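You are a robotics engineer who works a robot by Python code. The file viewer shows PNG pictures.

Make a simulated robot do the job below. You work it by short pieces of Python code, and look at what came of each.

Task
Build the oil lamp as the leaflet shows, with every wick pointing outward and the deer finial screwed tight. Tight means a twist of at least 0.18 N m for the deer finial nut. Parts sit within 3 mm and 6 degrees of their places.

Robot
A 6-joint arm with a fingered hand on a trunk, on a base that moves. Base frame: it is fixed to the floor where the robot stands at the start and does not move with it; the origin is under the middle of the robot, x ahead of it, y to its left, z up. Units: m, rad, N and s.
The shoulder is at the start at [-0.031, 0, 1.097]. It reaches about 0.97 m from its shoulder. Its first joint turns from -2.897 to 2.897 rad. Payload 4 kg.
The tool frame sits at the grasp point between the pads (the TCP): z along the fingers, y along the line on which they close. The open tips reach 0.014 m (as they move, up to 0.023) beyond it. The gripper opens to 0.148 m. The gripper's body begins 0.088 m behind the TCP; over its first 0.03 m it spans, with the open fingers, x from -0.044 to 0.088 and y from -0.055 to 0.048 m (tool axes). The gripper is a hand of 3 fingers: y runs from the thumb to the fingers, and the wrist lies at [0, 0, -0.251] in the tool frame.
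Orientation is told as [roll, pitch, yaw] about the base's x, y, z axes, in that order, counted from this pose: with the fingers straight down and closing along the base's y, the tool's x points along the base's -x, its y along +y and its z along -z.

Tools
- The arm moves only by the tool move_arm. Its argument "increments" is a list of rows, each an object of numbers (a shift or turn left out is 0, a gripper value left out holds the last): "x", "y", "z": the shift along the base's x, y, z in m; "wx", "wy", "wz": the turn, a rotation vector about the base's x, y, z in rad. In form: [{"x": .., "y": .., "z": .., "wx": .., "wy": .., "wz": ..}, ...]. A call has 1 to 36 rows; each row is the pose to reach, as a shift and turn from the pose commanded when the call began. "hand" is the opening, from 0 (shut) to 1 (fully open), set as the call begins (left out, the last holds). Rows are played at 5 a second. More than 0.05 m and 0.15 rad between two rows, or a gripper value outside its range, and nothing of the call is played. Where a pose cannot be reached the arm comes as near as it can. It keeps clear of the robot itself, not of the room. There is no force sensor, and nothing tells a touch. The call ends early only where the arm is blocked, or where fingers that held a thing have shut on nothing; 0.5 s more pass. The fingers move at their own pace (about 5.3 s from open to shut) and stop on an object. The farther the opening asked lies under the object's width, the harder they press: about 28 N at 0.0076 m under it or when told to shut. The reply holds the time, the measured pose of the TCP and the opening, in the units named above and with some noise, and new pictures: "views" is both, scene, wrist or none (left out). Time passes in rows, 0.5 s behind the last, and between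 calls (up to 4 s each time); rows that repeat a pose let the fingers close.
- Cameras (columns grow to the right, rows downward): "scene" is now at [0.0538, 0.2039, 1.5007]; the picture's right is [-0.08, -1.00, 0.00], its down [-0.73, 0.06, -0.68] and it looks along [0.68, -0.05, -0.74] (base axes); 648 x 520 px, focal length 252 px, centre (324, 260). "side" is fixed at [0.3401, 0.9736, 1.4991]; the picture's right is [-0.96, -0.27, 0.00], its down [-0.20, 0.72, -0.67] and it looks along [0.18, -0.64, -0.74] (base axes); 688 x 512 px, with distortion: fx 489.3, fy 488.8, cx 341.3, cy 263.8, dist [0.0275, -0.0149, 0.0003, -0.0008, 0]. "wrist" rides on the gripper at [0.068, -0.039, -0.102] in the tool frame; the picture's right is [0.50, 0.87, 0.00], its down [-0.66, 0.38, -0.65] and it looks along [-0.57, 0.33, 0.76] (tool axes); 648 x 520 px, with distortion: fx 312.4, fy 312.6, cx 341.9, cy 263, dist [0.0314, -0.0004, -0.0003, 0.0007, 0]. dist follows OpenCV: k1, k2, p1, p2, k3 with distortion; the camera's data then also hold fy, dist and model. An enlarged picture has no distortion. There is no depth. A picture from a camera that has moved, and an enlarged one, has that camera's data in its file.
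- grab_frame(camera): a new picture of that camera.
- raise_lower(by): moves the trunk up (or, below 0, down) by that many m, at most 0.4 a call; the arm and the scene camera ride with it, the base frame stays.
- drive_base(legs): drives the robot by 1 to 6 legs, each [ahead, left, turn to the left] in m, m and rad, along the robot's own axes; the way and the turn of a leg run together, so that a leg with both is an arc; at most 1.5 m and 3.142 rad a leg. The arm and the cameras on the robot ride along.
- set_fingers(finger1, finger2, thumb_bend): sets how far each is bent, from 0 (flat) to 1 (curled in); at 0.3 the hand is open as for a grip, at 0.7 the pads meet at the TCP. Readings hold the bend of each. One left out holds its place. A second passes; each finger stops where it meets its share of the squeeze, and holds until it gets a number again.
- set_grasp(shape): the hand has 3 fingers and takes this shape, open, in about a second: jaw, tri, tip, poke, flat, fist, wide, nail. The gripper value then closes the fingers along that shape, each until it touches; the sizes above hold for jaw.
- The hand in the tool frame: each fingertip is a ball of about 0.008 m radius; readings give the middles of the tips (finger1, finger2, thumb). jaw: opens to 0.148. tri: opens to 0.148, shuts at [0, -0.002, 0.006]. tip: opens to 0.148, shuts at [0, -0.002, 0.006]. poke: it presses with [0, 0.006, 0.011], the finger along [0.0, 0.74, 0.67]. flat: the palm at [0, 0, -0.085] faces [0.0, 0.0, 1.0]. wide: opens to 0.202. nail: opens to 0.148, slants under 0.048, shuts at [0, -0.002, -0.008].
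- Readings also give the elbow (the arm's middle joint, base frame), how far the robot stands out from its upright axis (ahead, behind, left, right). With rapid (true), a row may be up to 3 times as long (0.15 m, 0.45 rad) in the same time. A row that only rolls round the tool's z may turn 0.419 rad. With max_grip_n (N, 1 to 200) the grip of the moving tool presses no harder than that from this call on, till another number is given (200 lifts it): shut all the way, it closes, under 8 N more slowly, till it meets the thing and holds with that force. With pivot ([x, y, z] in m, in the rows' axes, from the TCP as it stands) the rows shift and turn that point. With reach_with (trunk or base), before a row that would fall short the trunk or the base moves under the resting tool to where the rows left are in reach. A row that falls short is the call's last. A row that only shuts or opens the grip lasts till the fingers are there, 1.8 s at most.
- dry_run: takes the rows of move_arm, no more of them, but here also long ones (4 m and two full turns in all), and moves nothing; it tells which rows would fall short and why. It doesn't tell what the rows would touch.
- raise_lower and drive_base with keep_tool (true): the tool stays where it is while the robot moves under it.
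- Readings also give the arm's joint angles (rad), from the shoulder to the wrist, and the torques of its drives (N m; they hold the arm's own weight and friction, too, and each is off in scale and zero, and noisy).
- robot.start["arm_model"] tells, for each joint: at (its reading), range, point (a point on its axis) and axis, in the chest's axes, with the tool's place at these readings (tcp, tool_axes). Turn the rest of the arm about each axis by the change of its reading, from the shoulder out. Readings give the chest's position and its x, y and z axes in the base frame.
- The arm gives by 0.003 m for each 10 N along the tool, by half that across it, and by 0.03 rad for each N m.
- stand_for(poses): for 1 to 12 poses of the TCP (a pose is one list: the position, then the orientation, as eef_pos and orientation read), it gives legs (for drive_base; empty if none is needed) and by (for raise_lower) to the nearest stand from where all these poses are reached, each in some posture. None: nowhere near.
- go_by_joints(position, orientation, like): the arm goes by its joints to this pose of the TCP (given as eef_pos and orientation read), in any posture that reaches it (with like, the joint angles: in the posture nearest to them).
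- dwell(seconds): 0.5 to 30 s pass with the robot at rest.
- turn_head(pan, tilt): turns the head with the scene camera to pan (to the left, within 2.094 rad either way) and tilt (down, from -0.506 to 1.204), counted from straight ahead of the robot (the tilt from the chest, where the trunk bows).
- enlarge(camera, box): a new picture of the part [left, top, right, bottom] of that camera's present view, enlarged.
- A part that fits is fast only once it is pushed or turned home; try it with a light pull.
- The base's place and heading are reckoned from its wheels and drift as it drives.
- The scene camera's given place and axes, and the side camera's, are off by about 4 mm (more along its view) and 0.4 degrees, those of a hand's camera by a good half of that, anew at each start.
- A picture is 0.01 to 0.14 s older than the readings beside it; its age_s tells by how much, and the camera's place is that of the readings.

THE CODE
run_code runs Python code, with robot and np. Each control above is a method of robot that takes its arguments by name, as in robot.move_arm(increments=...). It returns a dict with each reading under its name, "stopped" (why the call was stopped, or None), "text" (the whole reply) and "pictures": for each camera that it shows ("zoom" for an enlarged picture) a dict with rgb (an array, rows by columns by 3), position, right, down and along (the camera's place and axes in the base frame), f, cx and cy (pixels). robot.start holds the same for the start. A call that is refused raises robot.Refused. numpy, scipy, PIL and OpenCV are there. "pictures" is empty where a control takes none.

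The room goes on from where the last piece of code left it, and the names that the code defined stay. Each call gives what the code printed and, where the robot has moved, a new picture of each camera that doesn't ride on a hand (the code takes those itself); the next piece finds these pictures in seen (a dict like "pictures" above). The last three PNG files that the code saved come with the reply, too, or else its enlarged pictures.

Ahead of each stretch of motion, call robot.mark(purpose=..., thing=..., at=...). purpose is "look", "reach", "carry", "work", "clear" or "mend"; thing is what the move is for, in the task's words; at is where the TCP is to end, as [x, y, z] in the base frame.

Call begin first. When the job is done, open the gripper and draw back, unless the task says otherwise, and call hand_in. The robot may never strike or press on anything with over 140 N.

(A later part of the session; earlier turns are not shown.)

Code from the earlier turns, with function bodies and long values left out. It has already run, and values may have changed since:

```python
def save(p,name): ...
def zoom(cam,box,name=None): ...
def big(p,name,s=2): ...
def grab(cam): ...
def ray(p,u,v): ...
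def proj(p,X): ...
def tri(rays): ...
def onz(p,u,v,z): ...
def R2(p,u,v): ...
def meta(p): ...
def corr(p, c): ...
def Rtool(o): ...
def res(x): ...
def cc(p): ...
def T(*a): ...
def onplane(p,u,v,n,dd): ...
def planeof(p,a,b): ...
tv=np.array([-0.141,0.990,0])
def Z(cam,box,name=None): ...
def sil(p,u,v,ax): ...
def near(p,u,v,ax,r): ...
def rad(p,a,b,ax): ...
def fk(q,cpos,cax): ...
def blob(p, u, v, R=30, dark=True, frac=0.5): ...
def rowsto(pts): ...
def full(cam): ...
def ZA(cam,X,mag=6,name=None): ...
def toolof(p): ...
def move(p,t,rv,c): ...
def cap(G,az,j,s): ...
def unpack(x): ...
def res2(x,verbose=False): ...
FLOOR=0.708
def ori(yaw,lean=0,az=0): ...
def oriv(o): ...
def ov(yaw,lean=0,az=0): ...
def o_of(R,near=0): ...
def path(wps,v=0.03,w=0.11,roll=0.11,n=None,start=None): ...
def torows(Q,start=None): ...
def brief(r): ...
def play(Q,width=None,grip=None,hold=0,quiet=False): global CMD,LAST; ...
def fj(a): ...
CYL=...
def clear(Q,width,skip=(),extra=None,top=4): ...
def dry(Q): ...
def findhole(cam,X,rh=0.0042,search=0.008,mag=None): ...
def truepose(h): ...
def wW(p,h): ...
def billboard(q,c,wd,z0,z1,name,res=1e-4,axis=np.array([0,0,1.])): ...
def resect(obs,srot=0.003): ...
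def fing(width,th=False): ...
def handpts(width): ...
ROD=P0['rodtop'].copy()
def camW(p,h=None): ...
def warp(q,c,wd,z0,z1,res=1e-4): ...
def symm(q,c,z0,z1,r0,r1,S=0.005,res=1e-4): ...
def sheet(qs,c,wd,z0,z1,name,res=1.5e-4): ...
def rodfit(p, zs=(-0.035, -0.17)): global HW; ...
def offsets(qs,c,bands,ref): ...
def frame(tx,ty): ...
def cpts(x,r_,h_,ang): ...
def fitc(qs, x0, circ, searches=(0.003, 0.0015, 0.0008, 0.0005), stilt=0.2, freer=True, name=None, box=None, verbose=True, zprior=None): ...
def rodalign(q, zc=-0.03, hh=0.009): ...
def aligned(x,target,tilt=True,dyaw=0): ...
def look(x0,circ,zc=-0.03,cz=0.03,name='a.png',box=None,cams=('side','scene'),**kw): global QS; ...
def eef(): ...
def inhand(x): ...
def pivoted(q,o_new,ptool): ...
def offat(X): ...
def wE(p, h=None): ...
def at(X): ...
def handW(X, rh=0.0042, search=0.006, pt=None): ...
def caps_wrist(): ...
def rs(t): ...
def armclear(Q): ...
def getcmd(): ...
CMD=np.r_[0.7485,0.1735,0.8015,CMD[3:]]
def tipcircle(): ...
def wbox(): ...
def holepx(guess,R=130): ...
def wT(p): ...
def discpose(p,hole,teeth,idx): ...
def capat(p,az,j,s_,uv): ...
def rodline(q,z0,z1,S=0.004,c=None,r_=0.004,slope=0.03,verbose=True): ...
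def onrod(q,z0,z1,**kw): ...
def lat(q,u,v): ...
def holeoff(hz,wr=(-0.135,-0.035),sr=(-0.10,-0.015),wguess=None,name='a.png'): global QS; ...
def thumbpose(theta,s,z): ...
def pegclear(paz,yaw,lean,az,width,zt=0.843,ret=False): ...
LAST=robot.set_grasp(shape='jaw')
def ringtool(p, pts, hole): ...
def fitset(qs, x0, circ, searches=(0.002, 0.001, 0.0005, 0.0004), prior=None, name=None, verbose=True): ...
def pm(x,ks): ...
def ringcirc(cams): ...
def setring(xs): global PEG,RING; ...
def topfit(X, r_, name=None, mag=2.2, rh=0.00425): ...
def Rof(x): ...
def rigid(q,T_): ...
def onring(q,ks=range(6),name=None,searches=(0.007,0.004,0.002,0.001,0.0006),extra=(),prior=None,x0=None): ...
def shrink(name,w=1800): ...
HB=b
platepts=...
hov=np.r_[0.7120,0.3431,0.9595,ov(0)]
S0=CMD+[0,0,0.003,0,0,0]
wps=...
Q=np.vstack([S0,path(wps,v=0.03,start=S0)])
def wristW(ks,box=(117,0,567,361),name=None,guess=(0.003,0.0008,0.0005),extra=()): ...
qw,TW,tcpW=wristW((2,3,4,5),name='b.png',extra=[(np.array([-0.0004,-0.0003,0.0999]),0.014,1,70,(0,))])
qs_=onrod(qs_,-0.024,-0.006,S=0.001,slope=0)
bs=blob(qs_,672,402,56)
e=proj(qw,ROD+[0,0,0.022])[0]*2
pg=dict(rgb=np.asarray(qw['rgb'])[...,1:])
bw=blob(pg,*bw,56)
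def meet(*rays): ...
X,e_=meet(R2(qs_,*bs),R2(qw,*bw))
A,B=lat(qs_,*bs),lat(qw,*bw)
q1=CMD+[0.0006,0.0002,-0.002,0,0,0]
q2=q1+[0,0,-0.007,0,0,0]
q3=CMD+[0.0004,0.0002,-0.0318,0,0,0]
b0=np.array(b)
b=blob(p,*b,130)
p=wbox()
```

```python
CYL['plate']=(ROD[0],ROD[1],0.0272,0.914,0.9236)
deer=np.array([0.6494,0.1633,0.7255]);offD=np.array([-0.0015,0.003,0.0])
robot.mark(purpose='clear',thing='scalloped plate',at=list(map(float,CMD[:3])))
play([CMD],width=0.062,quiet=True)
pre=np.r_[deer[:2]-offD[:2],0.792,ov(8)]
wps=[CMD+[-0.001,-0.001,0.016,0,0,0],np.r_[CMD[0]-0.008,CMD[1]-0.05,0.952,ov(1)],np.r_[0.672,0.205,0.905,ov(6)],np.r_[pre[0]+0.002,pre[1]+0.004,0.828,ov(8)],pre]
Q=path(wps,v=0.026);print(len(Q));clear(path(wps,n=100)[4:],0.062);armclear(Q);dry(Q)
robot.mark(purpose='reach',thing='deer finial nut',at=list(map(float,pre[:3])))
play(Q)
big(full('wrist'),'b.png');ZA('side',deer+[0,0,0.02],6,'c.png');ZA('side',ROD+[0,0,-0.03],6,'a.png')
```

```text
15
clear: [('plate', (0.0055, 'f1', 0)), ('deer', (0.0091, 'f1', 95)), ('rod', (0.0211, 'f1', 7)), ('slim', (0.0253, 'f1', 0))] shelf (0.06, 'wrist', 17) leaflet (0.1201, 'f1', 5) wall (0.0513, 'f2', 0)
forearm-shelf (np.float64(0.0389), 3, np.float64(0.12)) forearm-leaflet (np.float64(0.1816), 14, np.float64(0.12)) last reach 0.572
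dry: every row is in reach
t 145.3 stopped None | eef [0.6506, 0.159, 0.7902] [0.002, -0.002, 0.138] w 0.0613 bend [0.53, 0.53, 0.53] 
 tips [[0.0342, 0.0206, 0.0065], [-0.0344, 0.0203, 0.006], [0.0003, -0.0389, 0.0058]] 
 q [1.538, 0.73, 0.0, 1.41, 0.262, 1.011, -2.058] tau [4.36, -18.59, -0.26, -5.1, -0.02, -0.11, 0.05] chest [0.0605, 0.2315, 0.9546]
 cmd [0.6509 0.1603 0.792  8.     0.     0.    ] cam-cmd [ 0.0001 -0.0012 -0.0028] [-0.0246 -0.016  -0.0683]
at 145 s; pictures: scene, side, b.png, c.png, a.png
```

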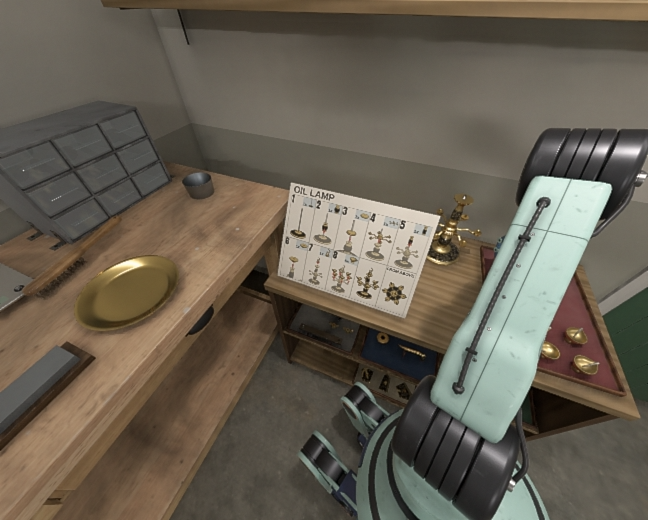

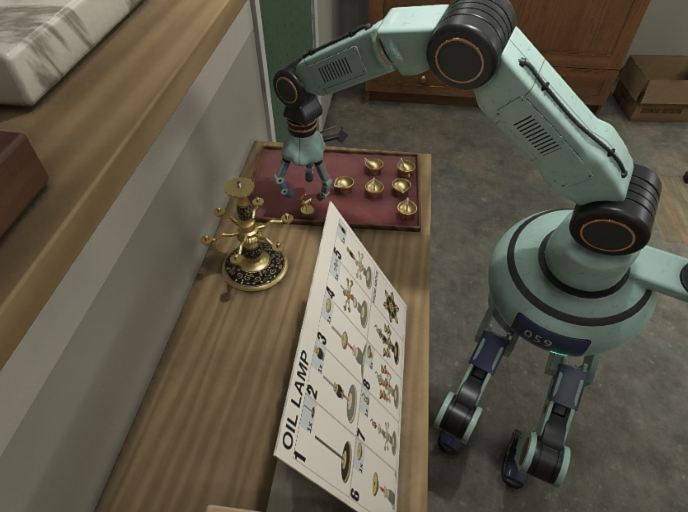

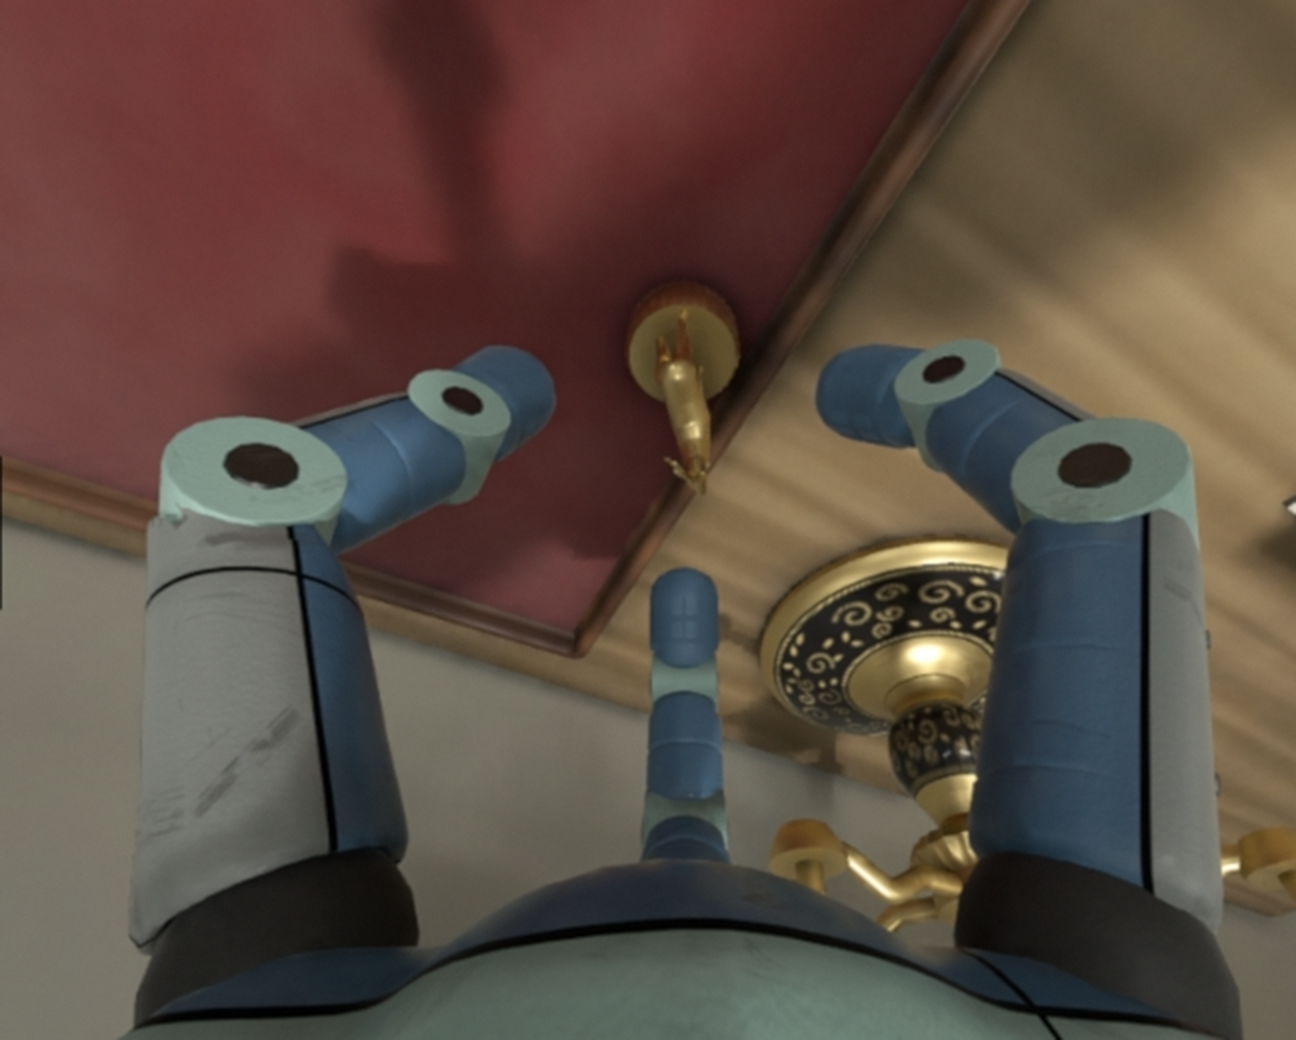

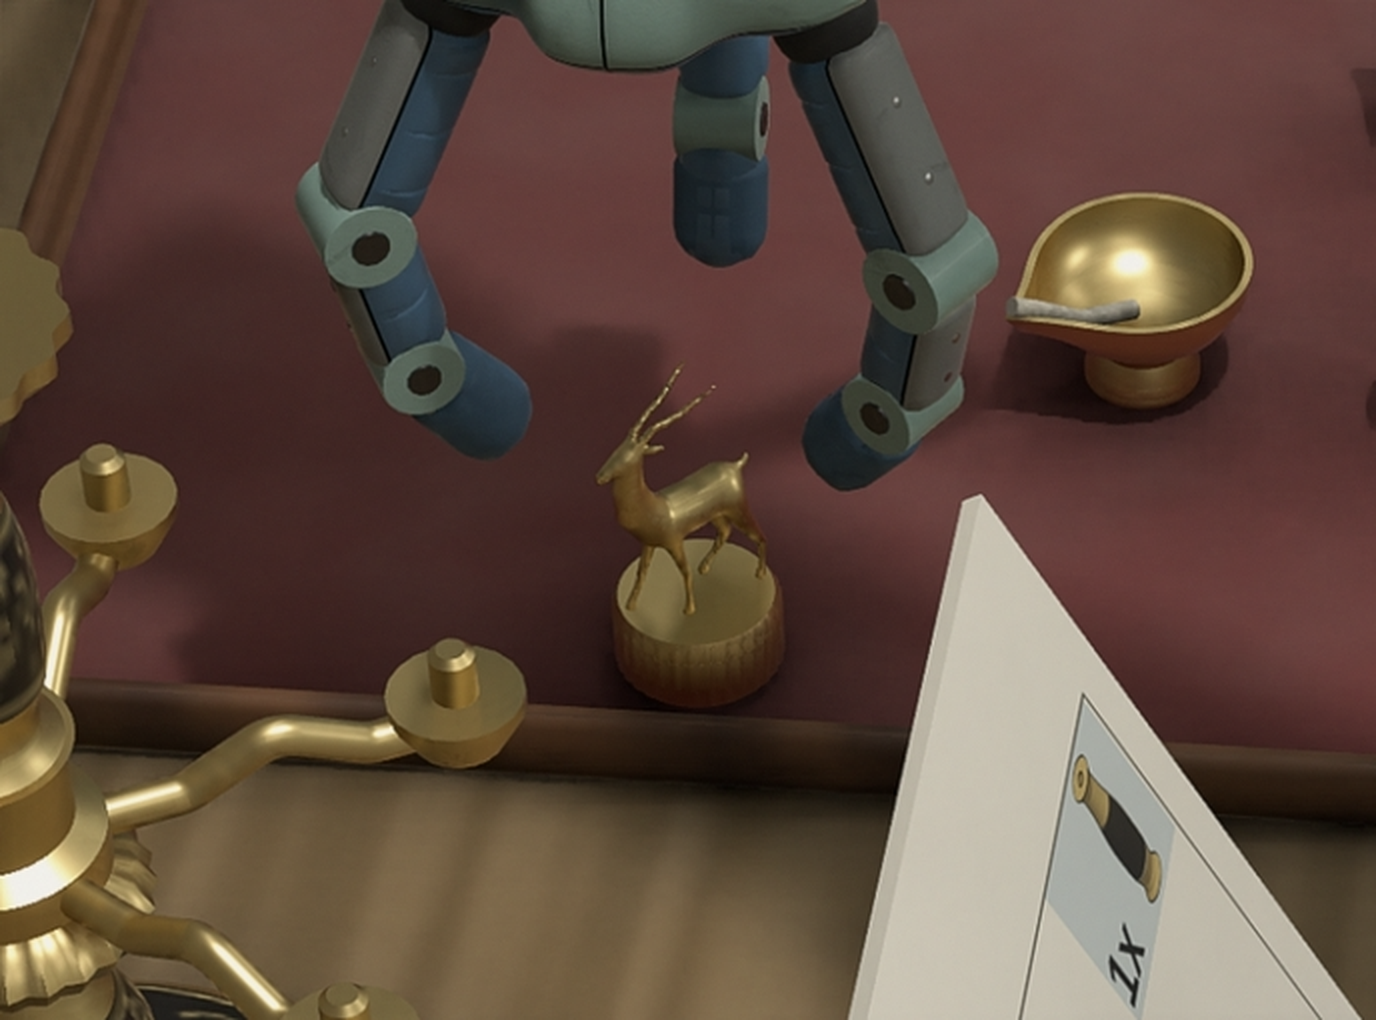

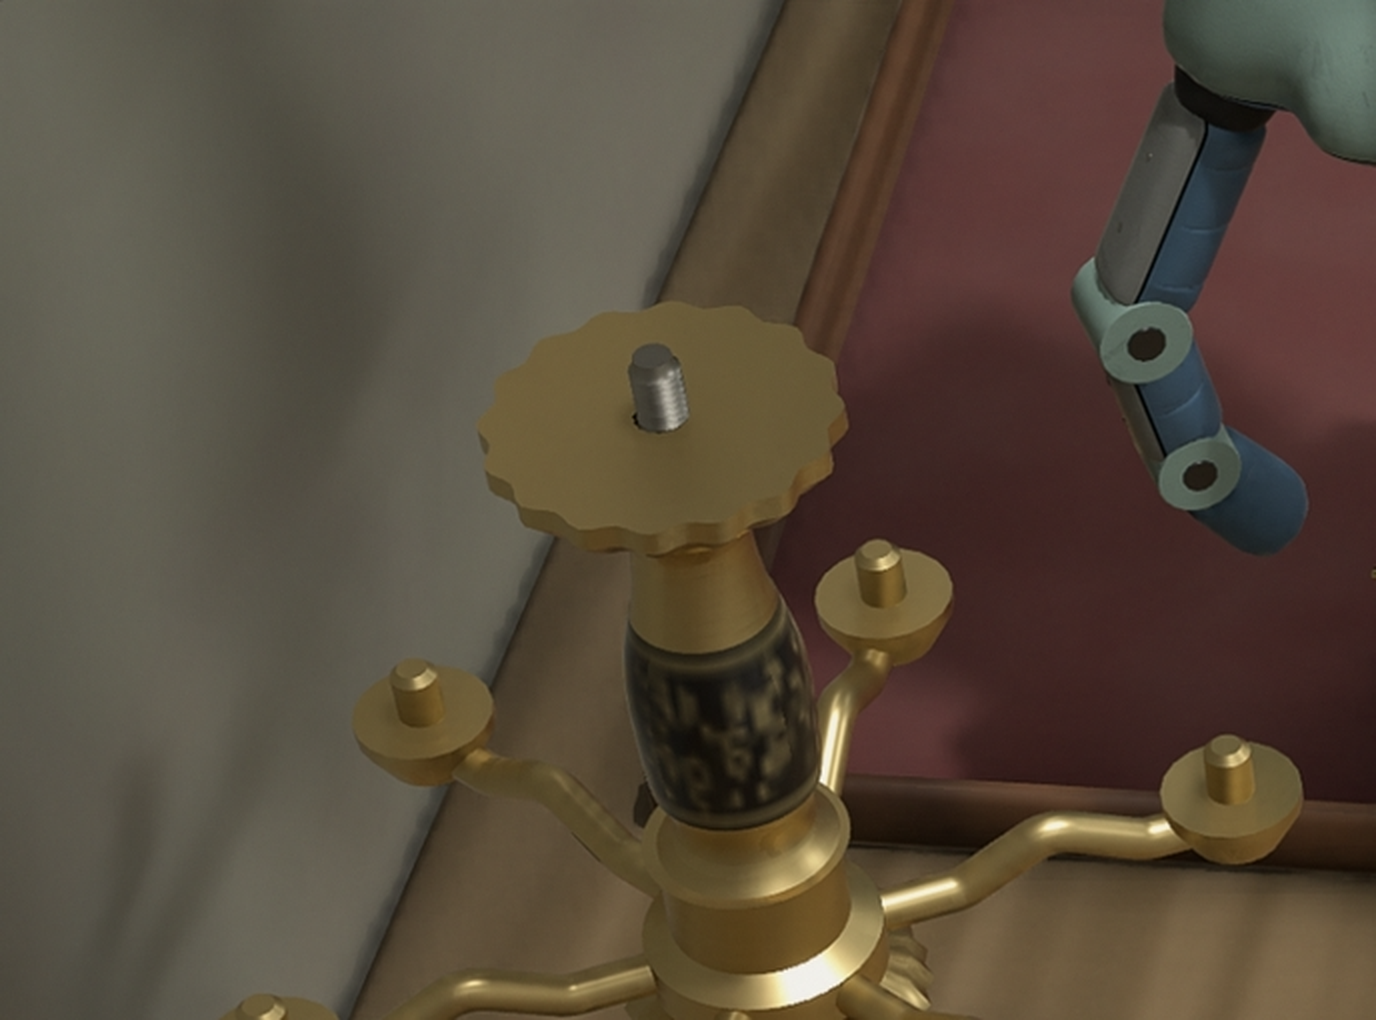

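```python
ps=ZA('side',deer+[0,0,0.02],6);qs_=cc(ps);pw=Z('wrist',[262,110,422,238]);qw=wE(pw)
NT=[(np.zeros(3),0.0152,0,150,(0,1))]
xa=fitset([qs_],np.r_[deer,0,0,0],NT,prior=np.r_[.01,.01,.00001,.0001,.0001,.001],name='a.png')
xb=fitset([qw],np.r_[deer+[0.002,0,0],0,0,0],NT,searches=(0.003,0.002,0.001,0.0005),prior=np.r_[.01,.01,.00001,.0001,.0001,.001],name='b.png')
print('wE offset',(xb-xa)[:3]*1e3);hW=eef()[0]+offat(eef()[0])-(xb-xa)[:3];print('hand',hW,'nut-hand',(xa[:3]-hW)*1e3)
qf=wE(full('wrist'),-(xb-xa)[:3])
print('inner foot t',[onz(qf,u/2,v/2,FLOOR)@tv for u,v in ((965,0),(850,182),(577,625))])
for z in (0.716,0.718,0.72):
    print(z,'side sil t',[round(onz(qs_,u/2,v/2,z)@tv,4) for u,v in ((530,702),(900,728))],'wrist outer sil t',[round(onz(qf,u/2,v/2,z)@tv,4) for u,v in ((1030,0),(860,258))])
print('outer foot t',[round(onz(qs_,u/2,v/2,0.701)@tv,4) for u,v in ((530,772),(890,795))],'nut t',xa[:3]@tv)
```

```text
fit [0.6491 0.1637 0.7255] tilt/yaw deg [ 0.0003 -0.0001  0.    ] dr mm [0.2593] inl ['71/78']
fit [0.6515 0.1623 0.7255] tilt/yaw deg [-0.0001 -0.0002  0.    ] dr mm [0.2207] inl ['87/89']
wE offset [ 2.456  -1.4217  0.    ]
hand [0.6485 0.1634 0.7905] nut-hand [  0.5349   0.2547 -65.    ]
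inner foot t [np.float64(0.0870100881692788), np.float64(0.08843823464845504), np.float64(0.09883439138657625)]
0.716 side sil t [np.float64(0.0959), np.float64(0.0937)] wrist outer sil t [np.float64(0.0967), np.float64(0.1005)]
0.718 side sil t [np.float64(0.098), np.float64(0.0958)] wrist outer sil t [np.float64(0.0959), np.float64(0.0997)]
0.72 side sil t [np.float64(0.1001), np.float64(0.0979)] wrist outer sil t [np.float64(0.0952), np.float64(0.0989)]
outer foot t [np.float64(0.0999), np.float64(0.0971)] nut t 0.07053681074441756
at 145 s; pictures: a.png, b.png
```

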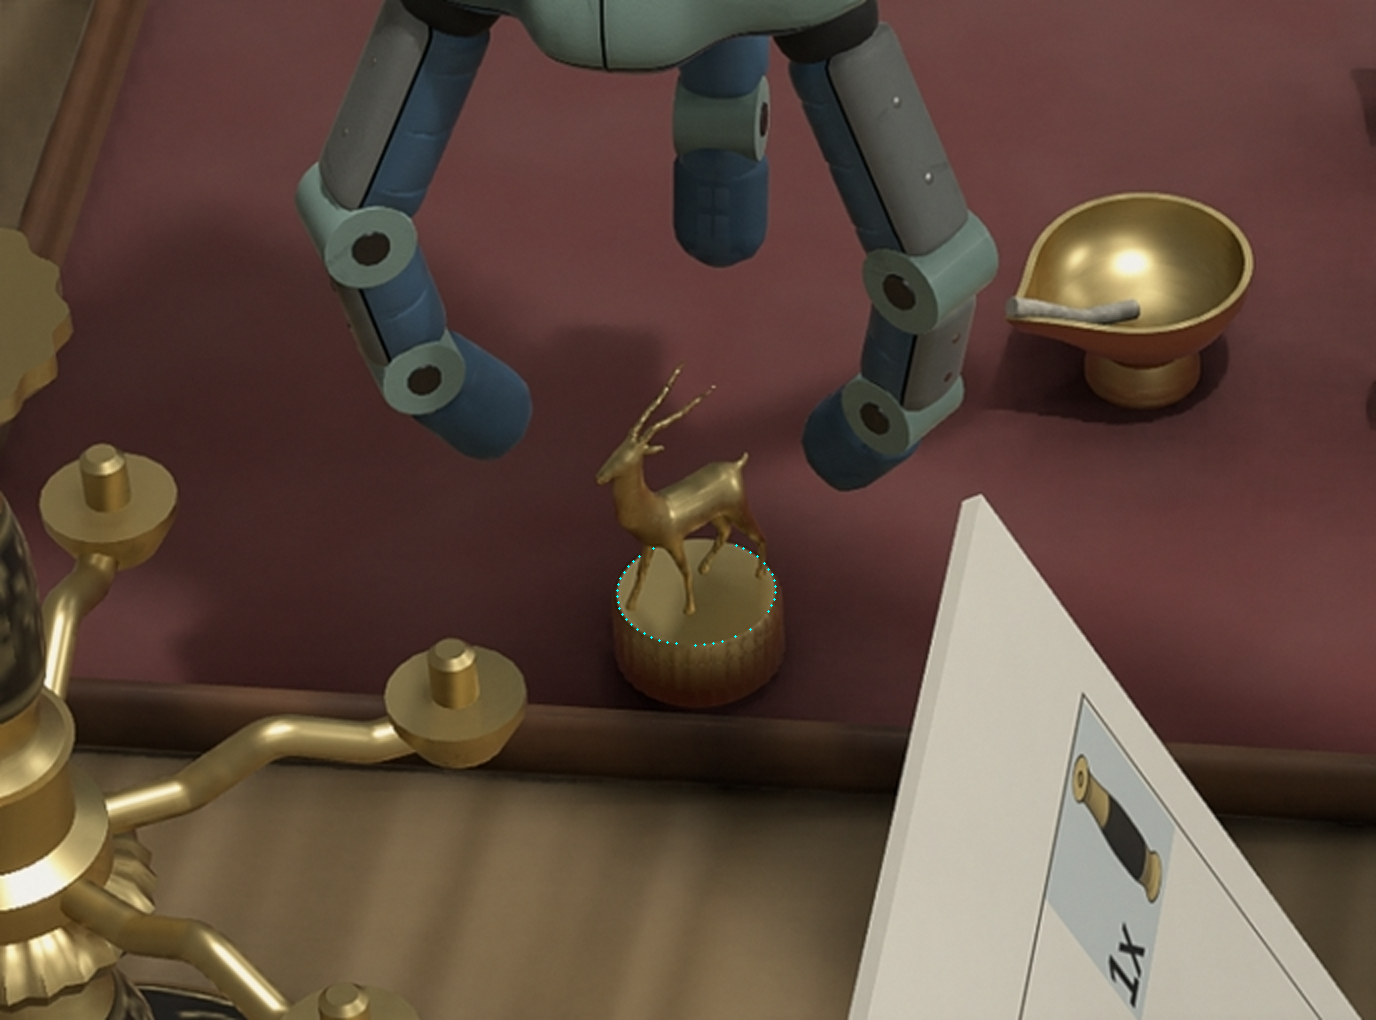

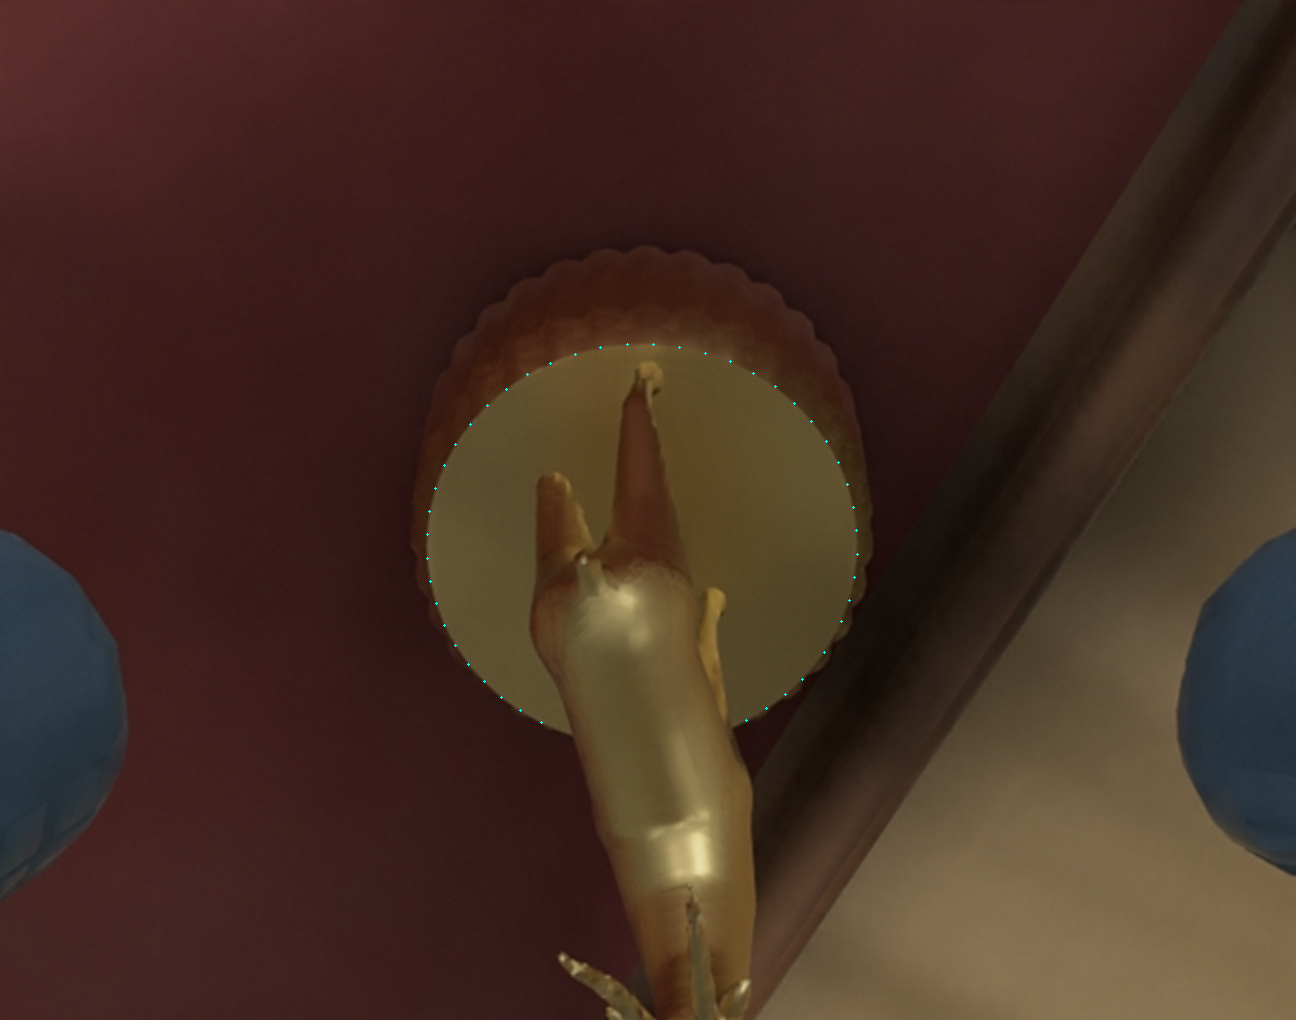

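```python
def nutfit(zt,name=None,arc=140):
    p=Z('wrist',[262,170,422,298]);q=wT(p);F=np.diag([-1,1,-1.])
    for k in ('position','right','down','along'): q[k]=F@q[k]
    return fitset([q],np.r_[0,0,zt,0,0,0],[(np.zeros(3),0.01545,0,arc,(0,))],searches=(0.0025,0.0015,0.001,0.0004),prior=np.r_[[.01]*3,.03,.03,.001],name=name)
g=np.r_[CMD[:2]+[0.0004,0.0002],0.7257,ov(10)]
Q=[np.r_[g[:2],z,g[3:]] for z in (0.779,0.759,0.744,0.735,0.7295,0.7268,0.7257)]
robot.mark(purpose='reach',thing='deer finial nut',at=list(map(float,g[:3])))
play(Q,width=0.038)
x=nutfit(0.7255-LAST['eef_pos'][2],'b.png');ZA('side',deer+[0,0,0.02],6,'a.png')
```

```text
t 146.9 stopped None | eef [0.6518, 0.1605, 0.7261] [0.002, -0.002, 0.174] w 0.037 bend [0.6, 0.6, 0.6] 
 tips [[0.023, 0.0129, 0.0057], [-0.0228, 0.0137, 0.0056], [-0.0005, -0.027, 0.006]] 
 q [1.511, 0.822, 0.0, 1.436, 0.284, 0.888, -2.107] tau [4.06, -18.97, -0.42, -5.02, -0.07, -0.06, 0.08] chest [0.0605, 0.2315, 0.9546]
 cmd [ 0.6513  0.1605  0.7257 10.      0.      0.    ] cam-cmd [ 0.001  -0.001   0.0001] [-0.151  -0.0536 -0.111 ]
fit [-0.0015 -0.0021 -0.001 ] tilt/yaw deg [ 0.0571 -0.2091  0.    ] dr mm [0.0083] inl ['82/84']
at 147 s; pictures: scene, side, b.png, a.png
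```

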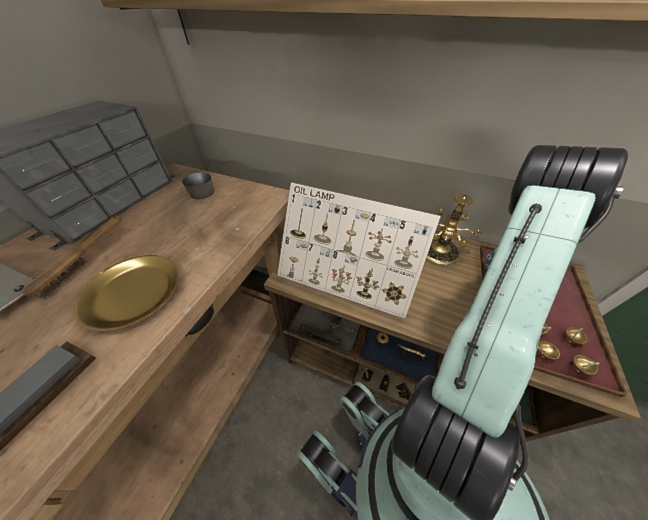

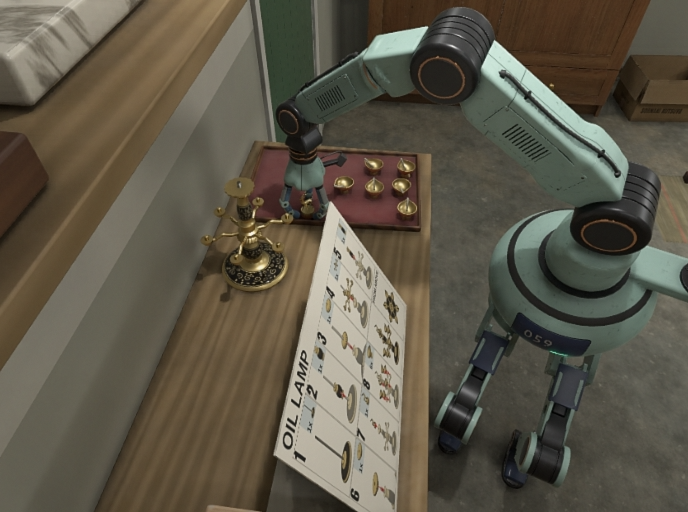

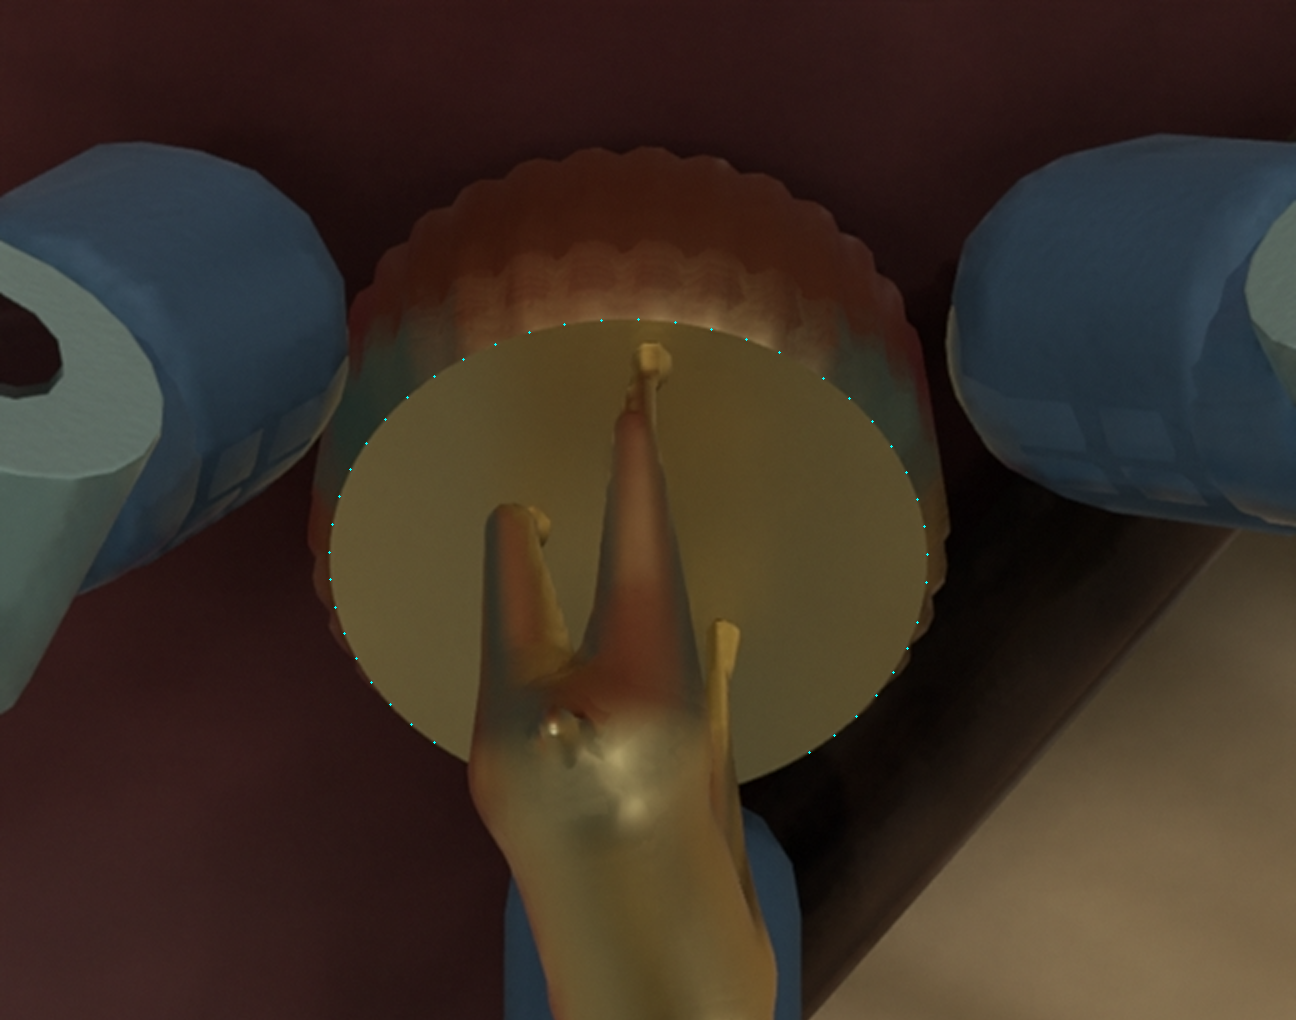

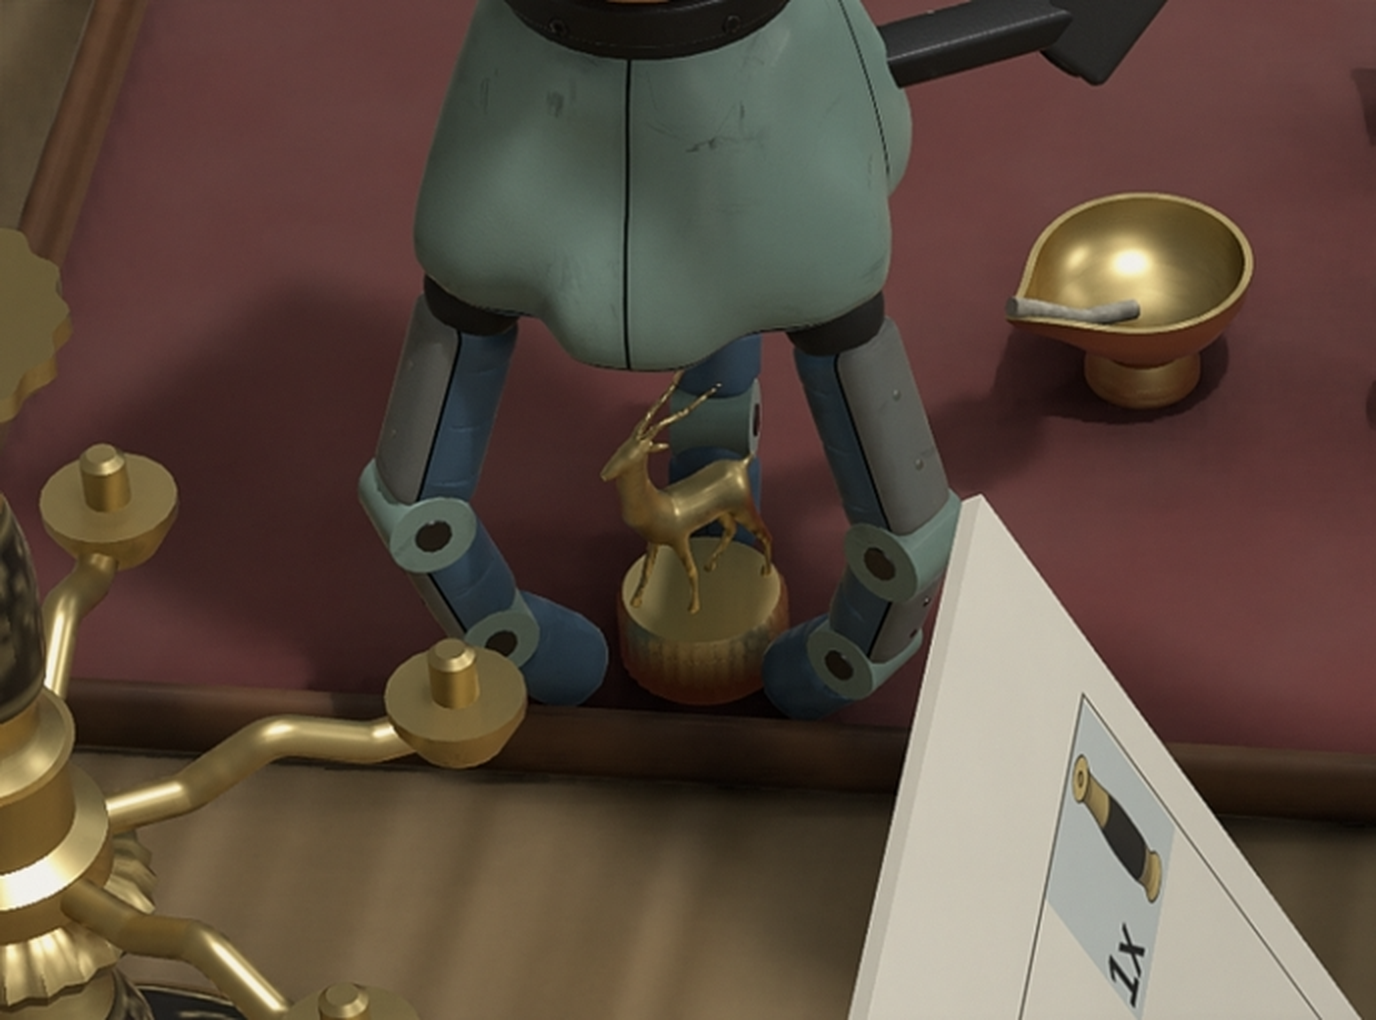

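```python
g=CMD+[-0.0011,-0.0025,-0.0017,0,0,0]
play([g]);x=nutfit(0.7255-LAST['eef_pos'][2])
assert np.hypot(x[0],x[1])<0.0016
play([g],width=0,grip=12);tipcircle();XN0=nutfit(0.7255-LAST['eef_pos'][2],'b.png');ZA('side',deer+[0,0,0.02],6,'a.png')
```

```text
t 147.4 stopped None | eef [0.6511, 0.1591, 0.7238] [0.002, -0.002, 0.174] w 0.037 bend [0.6, 0.6, 0.6] 
 tips [[0.023, 0.0129, 0.0057], [-0.0228, 0.0137, 0.0056], [-0.0005, -0.027, 0.006]] 
 q [1.513, 0.822, 0.0, 1.442, 0.286, 0.883, -2.112] tau [4.44, -18.66, -0.19, -4.54, 0.02, -0.05, 0.0] chest [0.0605, 0.2314, 0.9546]
 cmd [ 0.6502  0.158   0.724  10.      0.      0.    ] cam-cmd [ 0.0002 -0.0003 -0.0011] [-0.1467 -0.1715 -0.0848]
fit [-0.0003 -0.0004  0.    ] tilt/yaw deg [ 0.1143 -0.2233  0.    ] dr mm [-0.0092] inl ['83/85']
t 148.7 stopped None | eef [0.651, 0.1592, 0.7234] [0.002, -0.002, 0.174] w 0.0296 bend [0.62, 0.63, 0.62] 
 tips [[0.0196, 0.0108, 0.0061], [-0.019, 0.0112, 0.0052], [-0.0009, -0.0219, 0.0062]] 
 q [1.513, 0.824, 0.0, 1.442, 0.286, 0.883, -2.11] tau [4.45, -19.32, -0.29, -5.08, -0.03, -0.07, 0.05] chest [0.0606, 0.2315, 0.9546]
 cmd [ 0.6502  0.158   0.724  10.      0.      0.    ] cam-cmd [ 0.     -0.0001 -0.0015] [-0.1592 -0.1395 -0.0745]
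tip circle [0.0002 0.0002 0.0221] z [0.0061 0.0052 0.0062]
fit [-0.0003 -0.0004  0.0012] tilt/yaw deg [-1.4731  0.0378  0.    ] dr mm [-0.0045] inl ['82/86']
at 149 s; pictures: scene, side, b.png, a.png
```

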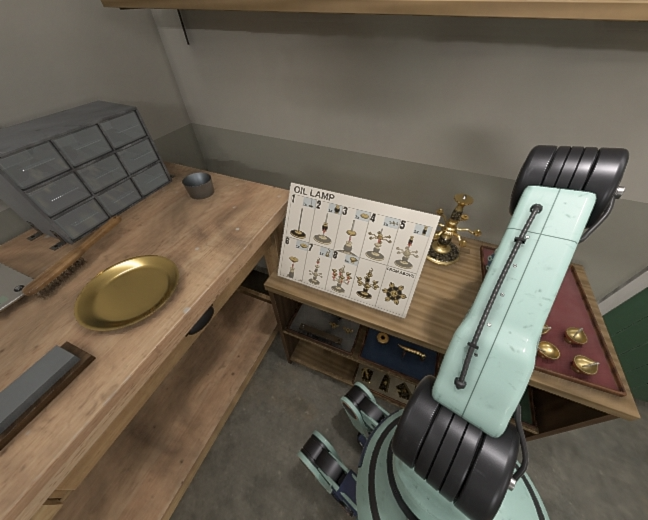

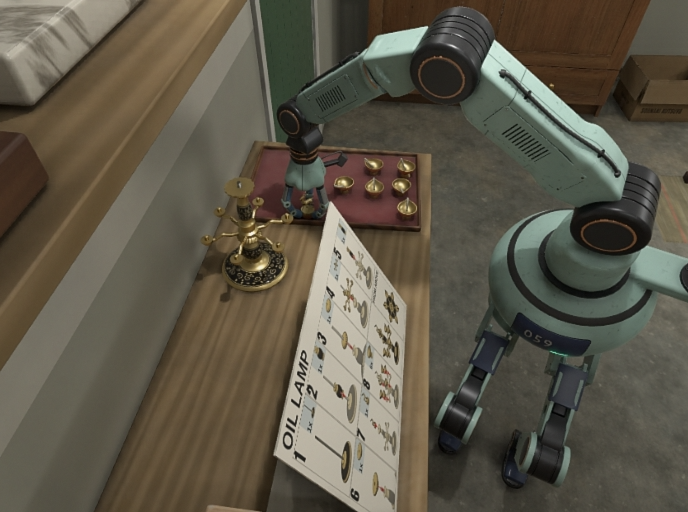

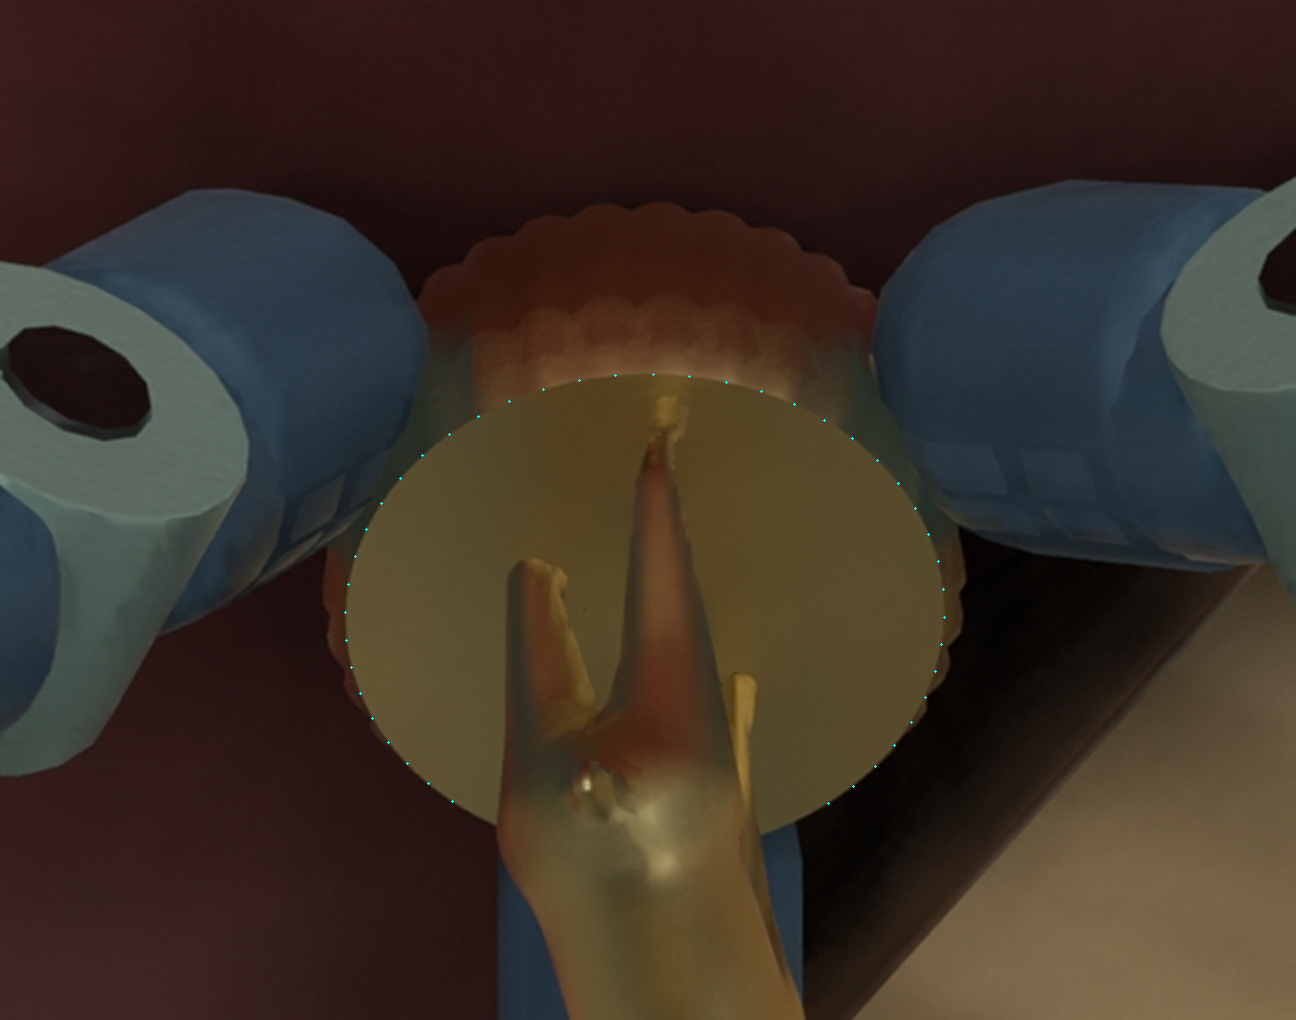

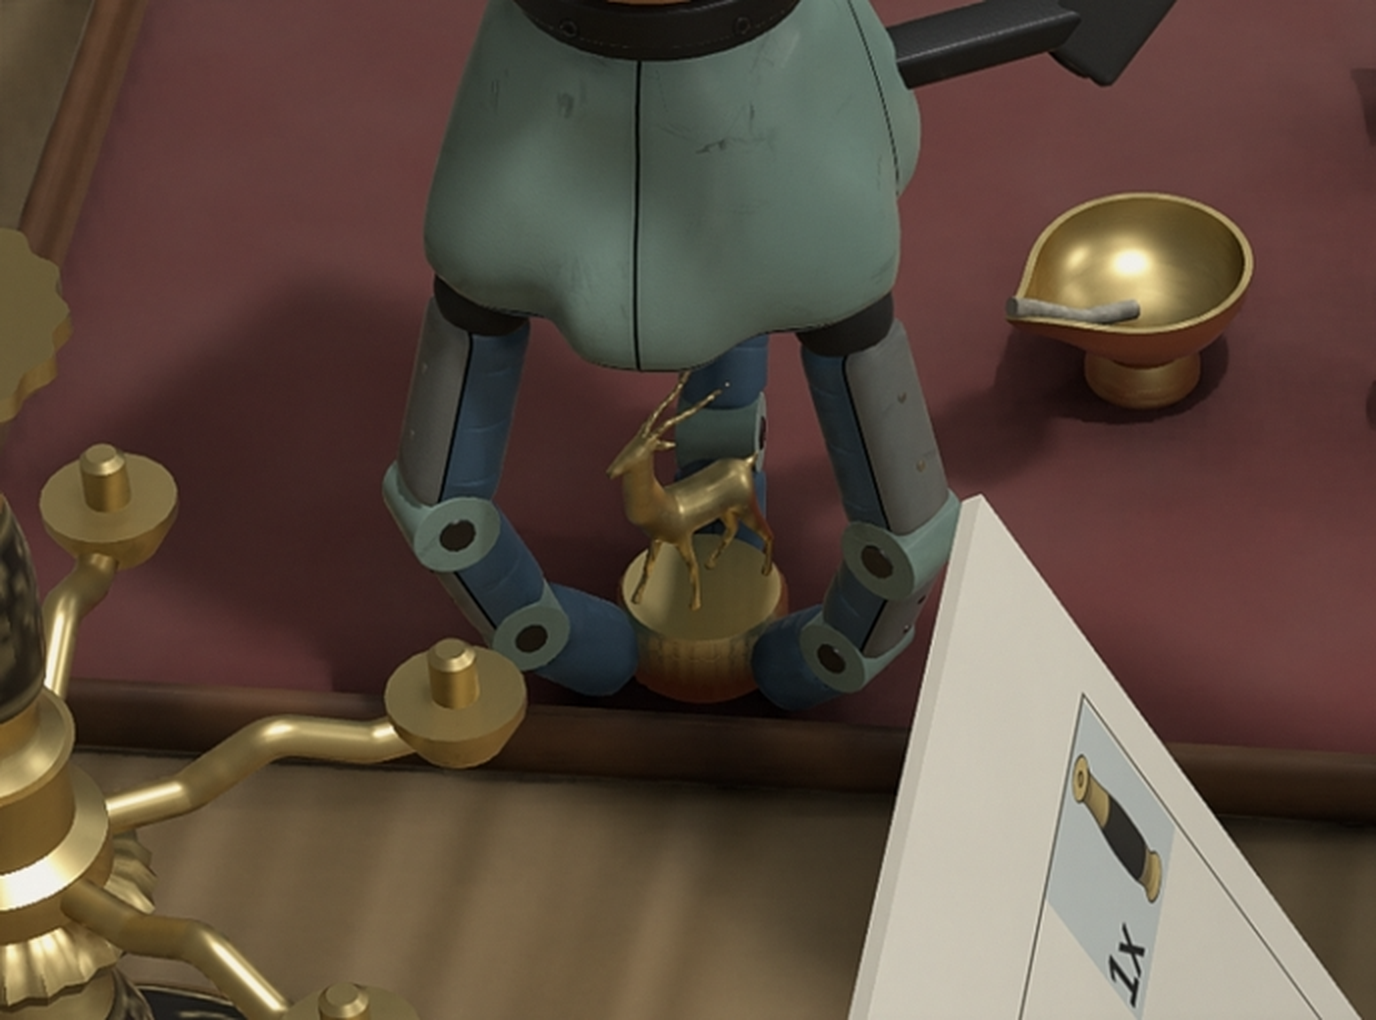

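```python
CYL.pop('deer',None)
nutpts=np.array([[0.012*np.cos(a),0.012*np.sin(a),0.012,0.0047] for a in np.arange(0,6.28,0.5)])
hov=np.r_[0.7111,0.3428,0.9575,ov(30)]
S0=CMD+[0,0,0.003,0,0,0]
wps=[CMD+[0,0,0.014,0,0,0],np.r_[0.652,0.162,0.79,ov(13)],np.r_[0.672,0.222,0.912,ov(22)],np.r_[hov[0]-0.012,hov[1]-0.04,0.964,ov(29)],hov]
Q=np.vstack([S0,path(wps,v=0.029,start=S0)]);print(len(Q))
clear(path(wps,n=100)[8:],0.03,extra=nutpts);armclear(Q);dry(Q)
robot.mark(purpose='carry',thing='deer finial nut',at=list(map(float,hov[:3])))
play(Q);tipcircle();XN1=nutfit(0.0012)
qw,TW,tcpW=wristW((0,2,3,4,5),name='b.png');ZA('side',ROD+[0,0,0.015],6,'a.png')
```

```text
16
clear: [('rod', (0.0063, 'part', 91)), ('plate', (0.0172, 'part', 91)), ('floor', (0.0276, 'part', 0)), ('slim', (0.0328, 'part', 91))] shelf (0.048, 'wrist', 78) leaflet (0.1284, 'f1', 91) wall (0.0617, 'wrist', 91)
forearm-shelf (np.float64(0.0302), 12, np.float64(0.12)) forearm-leaflet (np.float64(0.1562), 0, np.float64(0.15)) last reach 0.68
dry: every row is in reach
t 152.4 stopped None | eef [0.711, 0.3427, 0.9586] [0.003, -0.001, 0.522] w 0.0299 bend [0.63, 0.63, 0.62] 
 tips [[0.0196, 0.0108, 0.0061], [-0.0173, 0.0111, 0.0054], [-0.0002, -0.0218, 0.0053]] 
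 q [1.293, 0.763, 0.0, 0.74, 0.211, 1.578, -2.049] tau [4.8, -20.38, -0.35, -5.49, 0.01, -0.11, -0.01] chest [0.0605, 0.2315, 0.9546]
 cmd [ 0.7111  0.3428  0.9575 30.      0.      0.    ] cam-cmd [-0.0006  0.0002 -0.0003] [-0.0516  0.1271 -0.0329]
tip circle [ 0.0011 -0.0003  0.0216] z [0.0061 0.0054 0.0053]
fit [-0.0003 -0.0002  0.0013] tilt/yaw deg [-1.3914  0.5599  0.    ] dr mm [0.0014] inl ['71/75']
fit [0.7103 0.347  0.8091] tilt/yaw deg [  0.2427  -0.0277 -22.2014] dr mm [0.0888] inl ['64/73', '0/1', '69/78', '39/40', '69/69']
tcp true [0.7073 0.3454 0.9575] [-3.795   2.5524 -0.046 ]
at 152 s; pictures: scene, side, b.png, a.png
```

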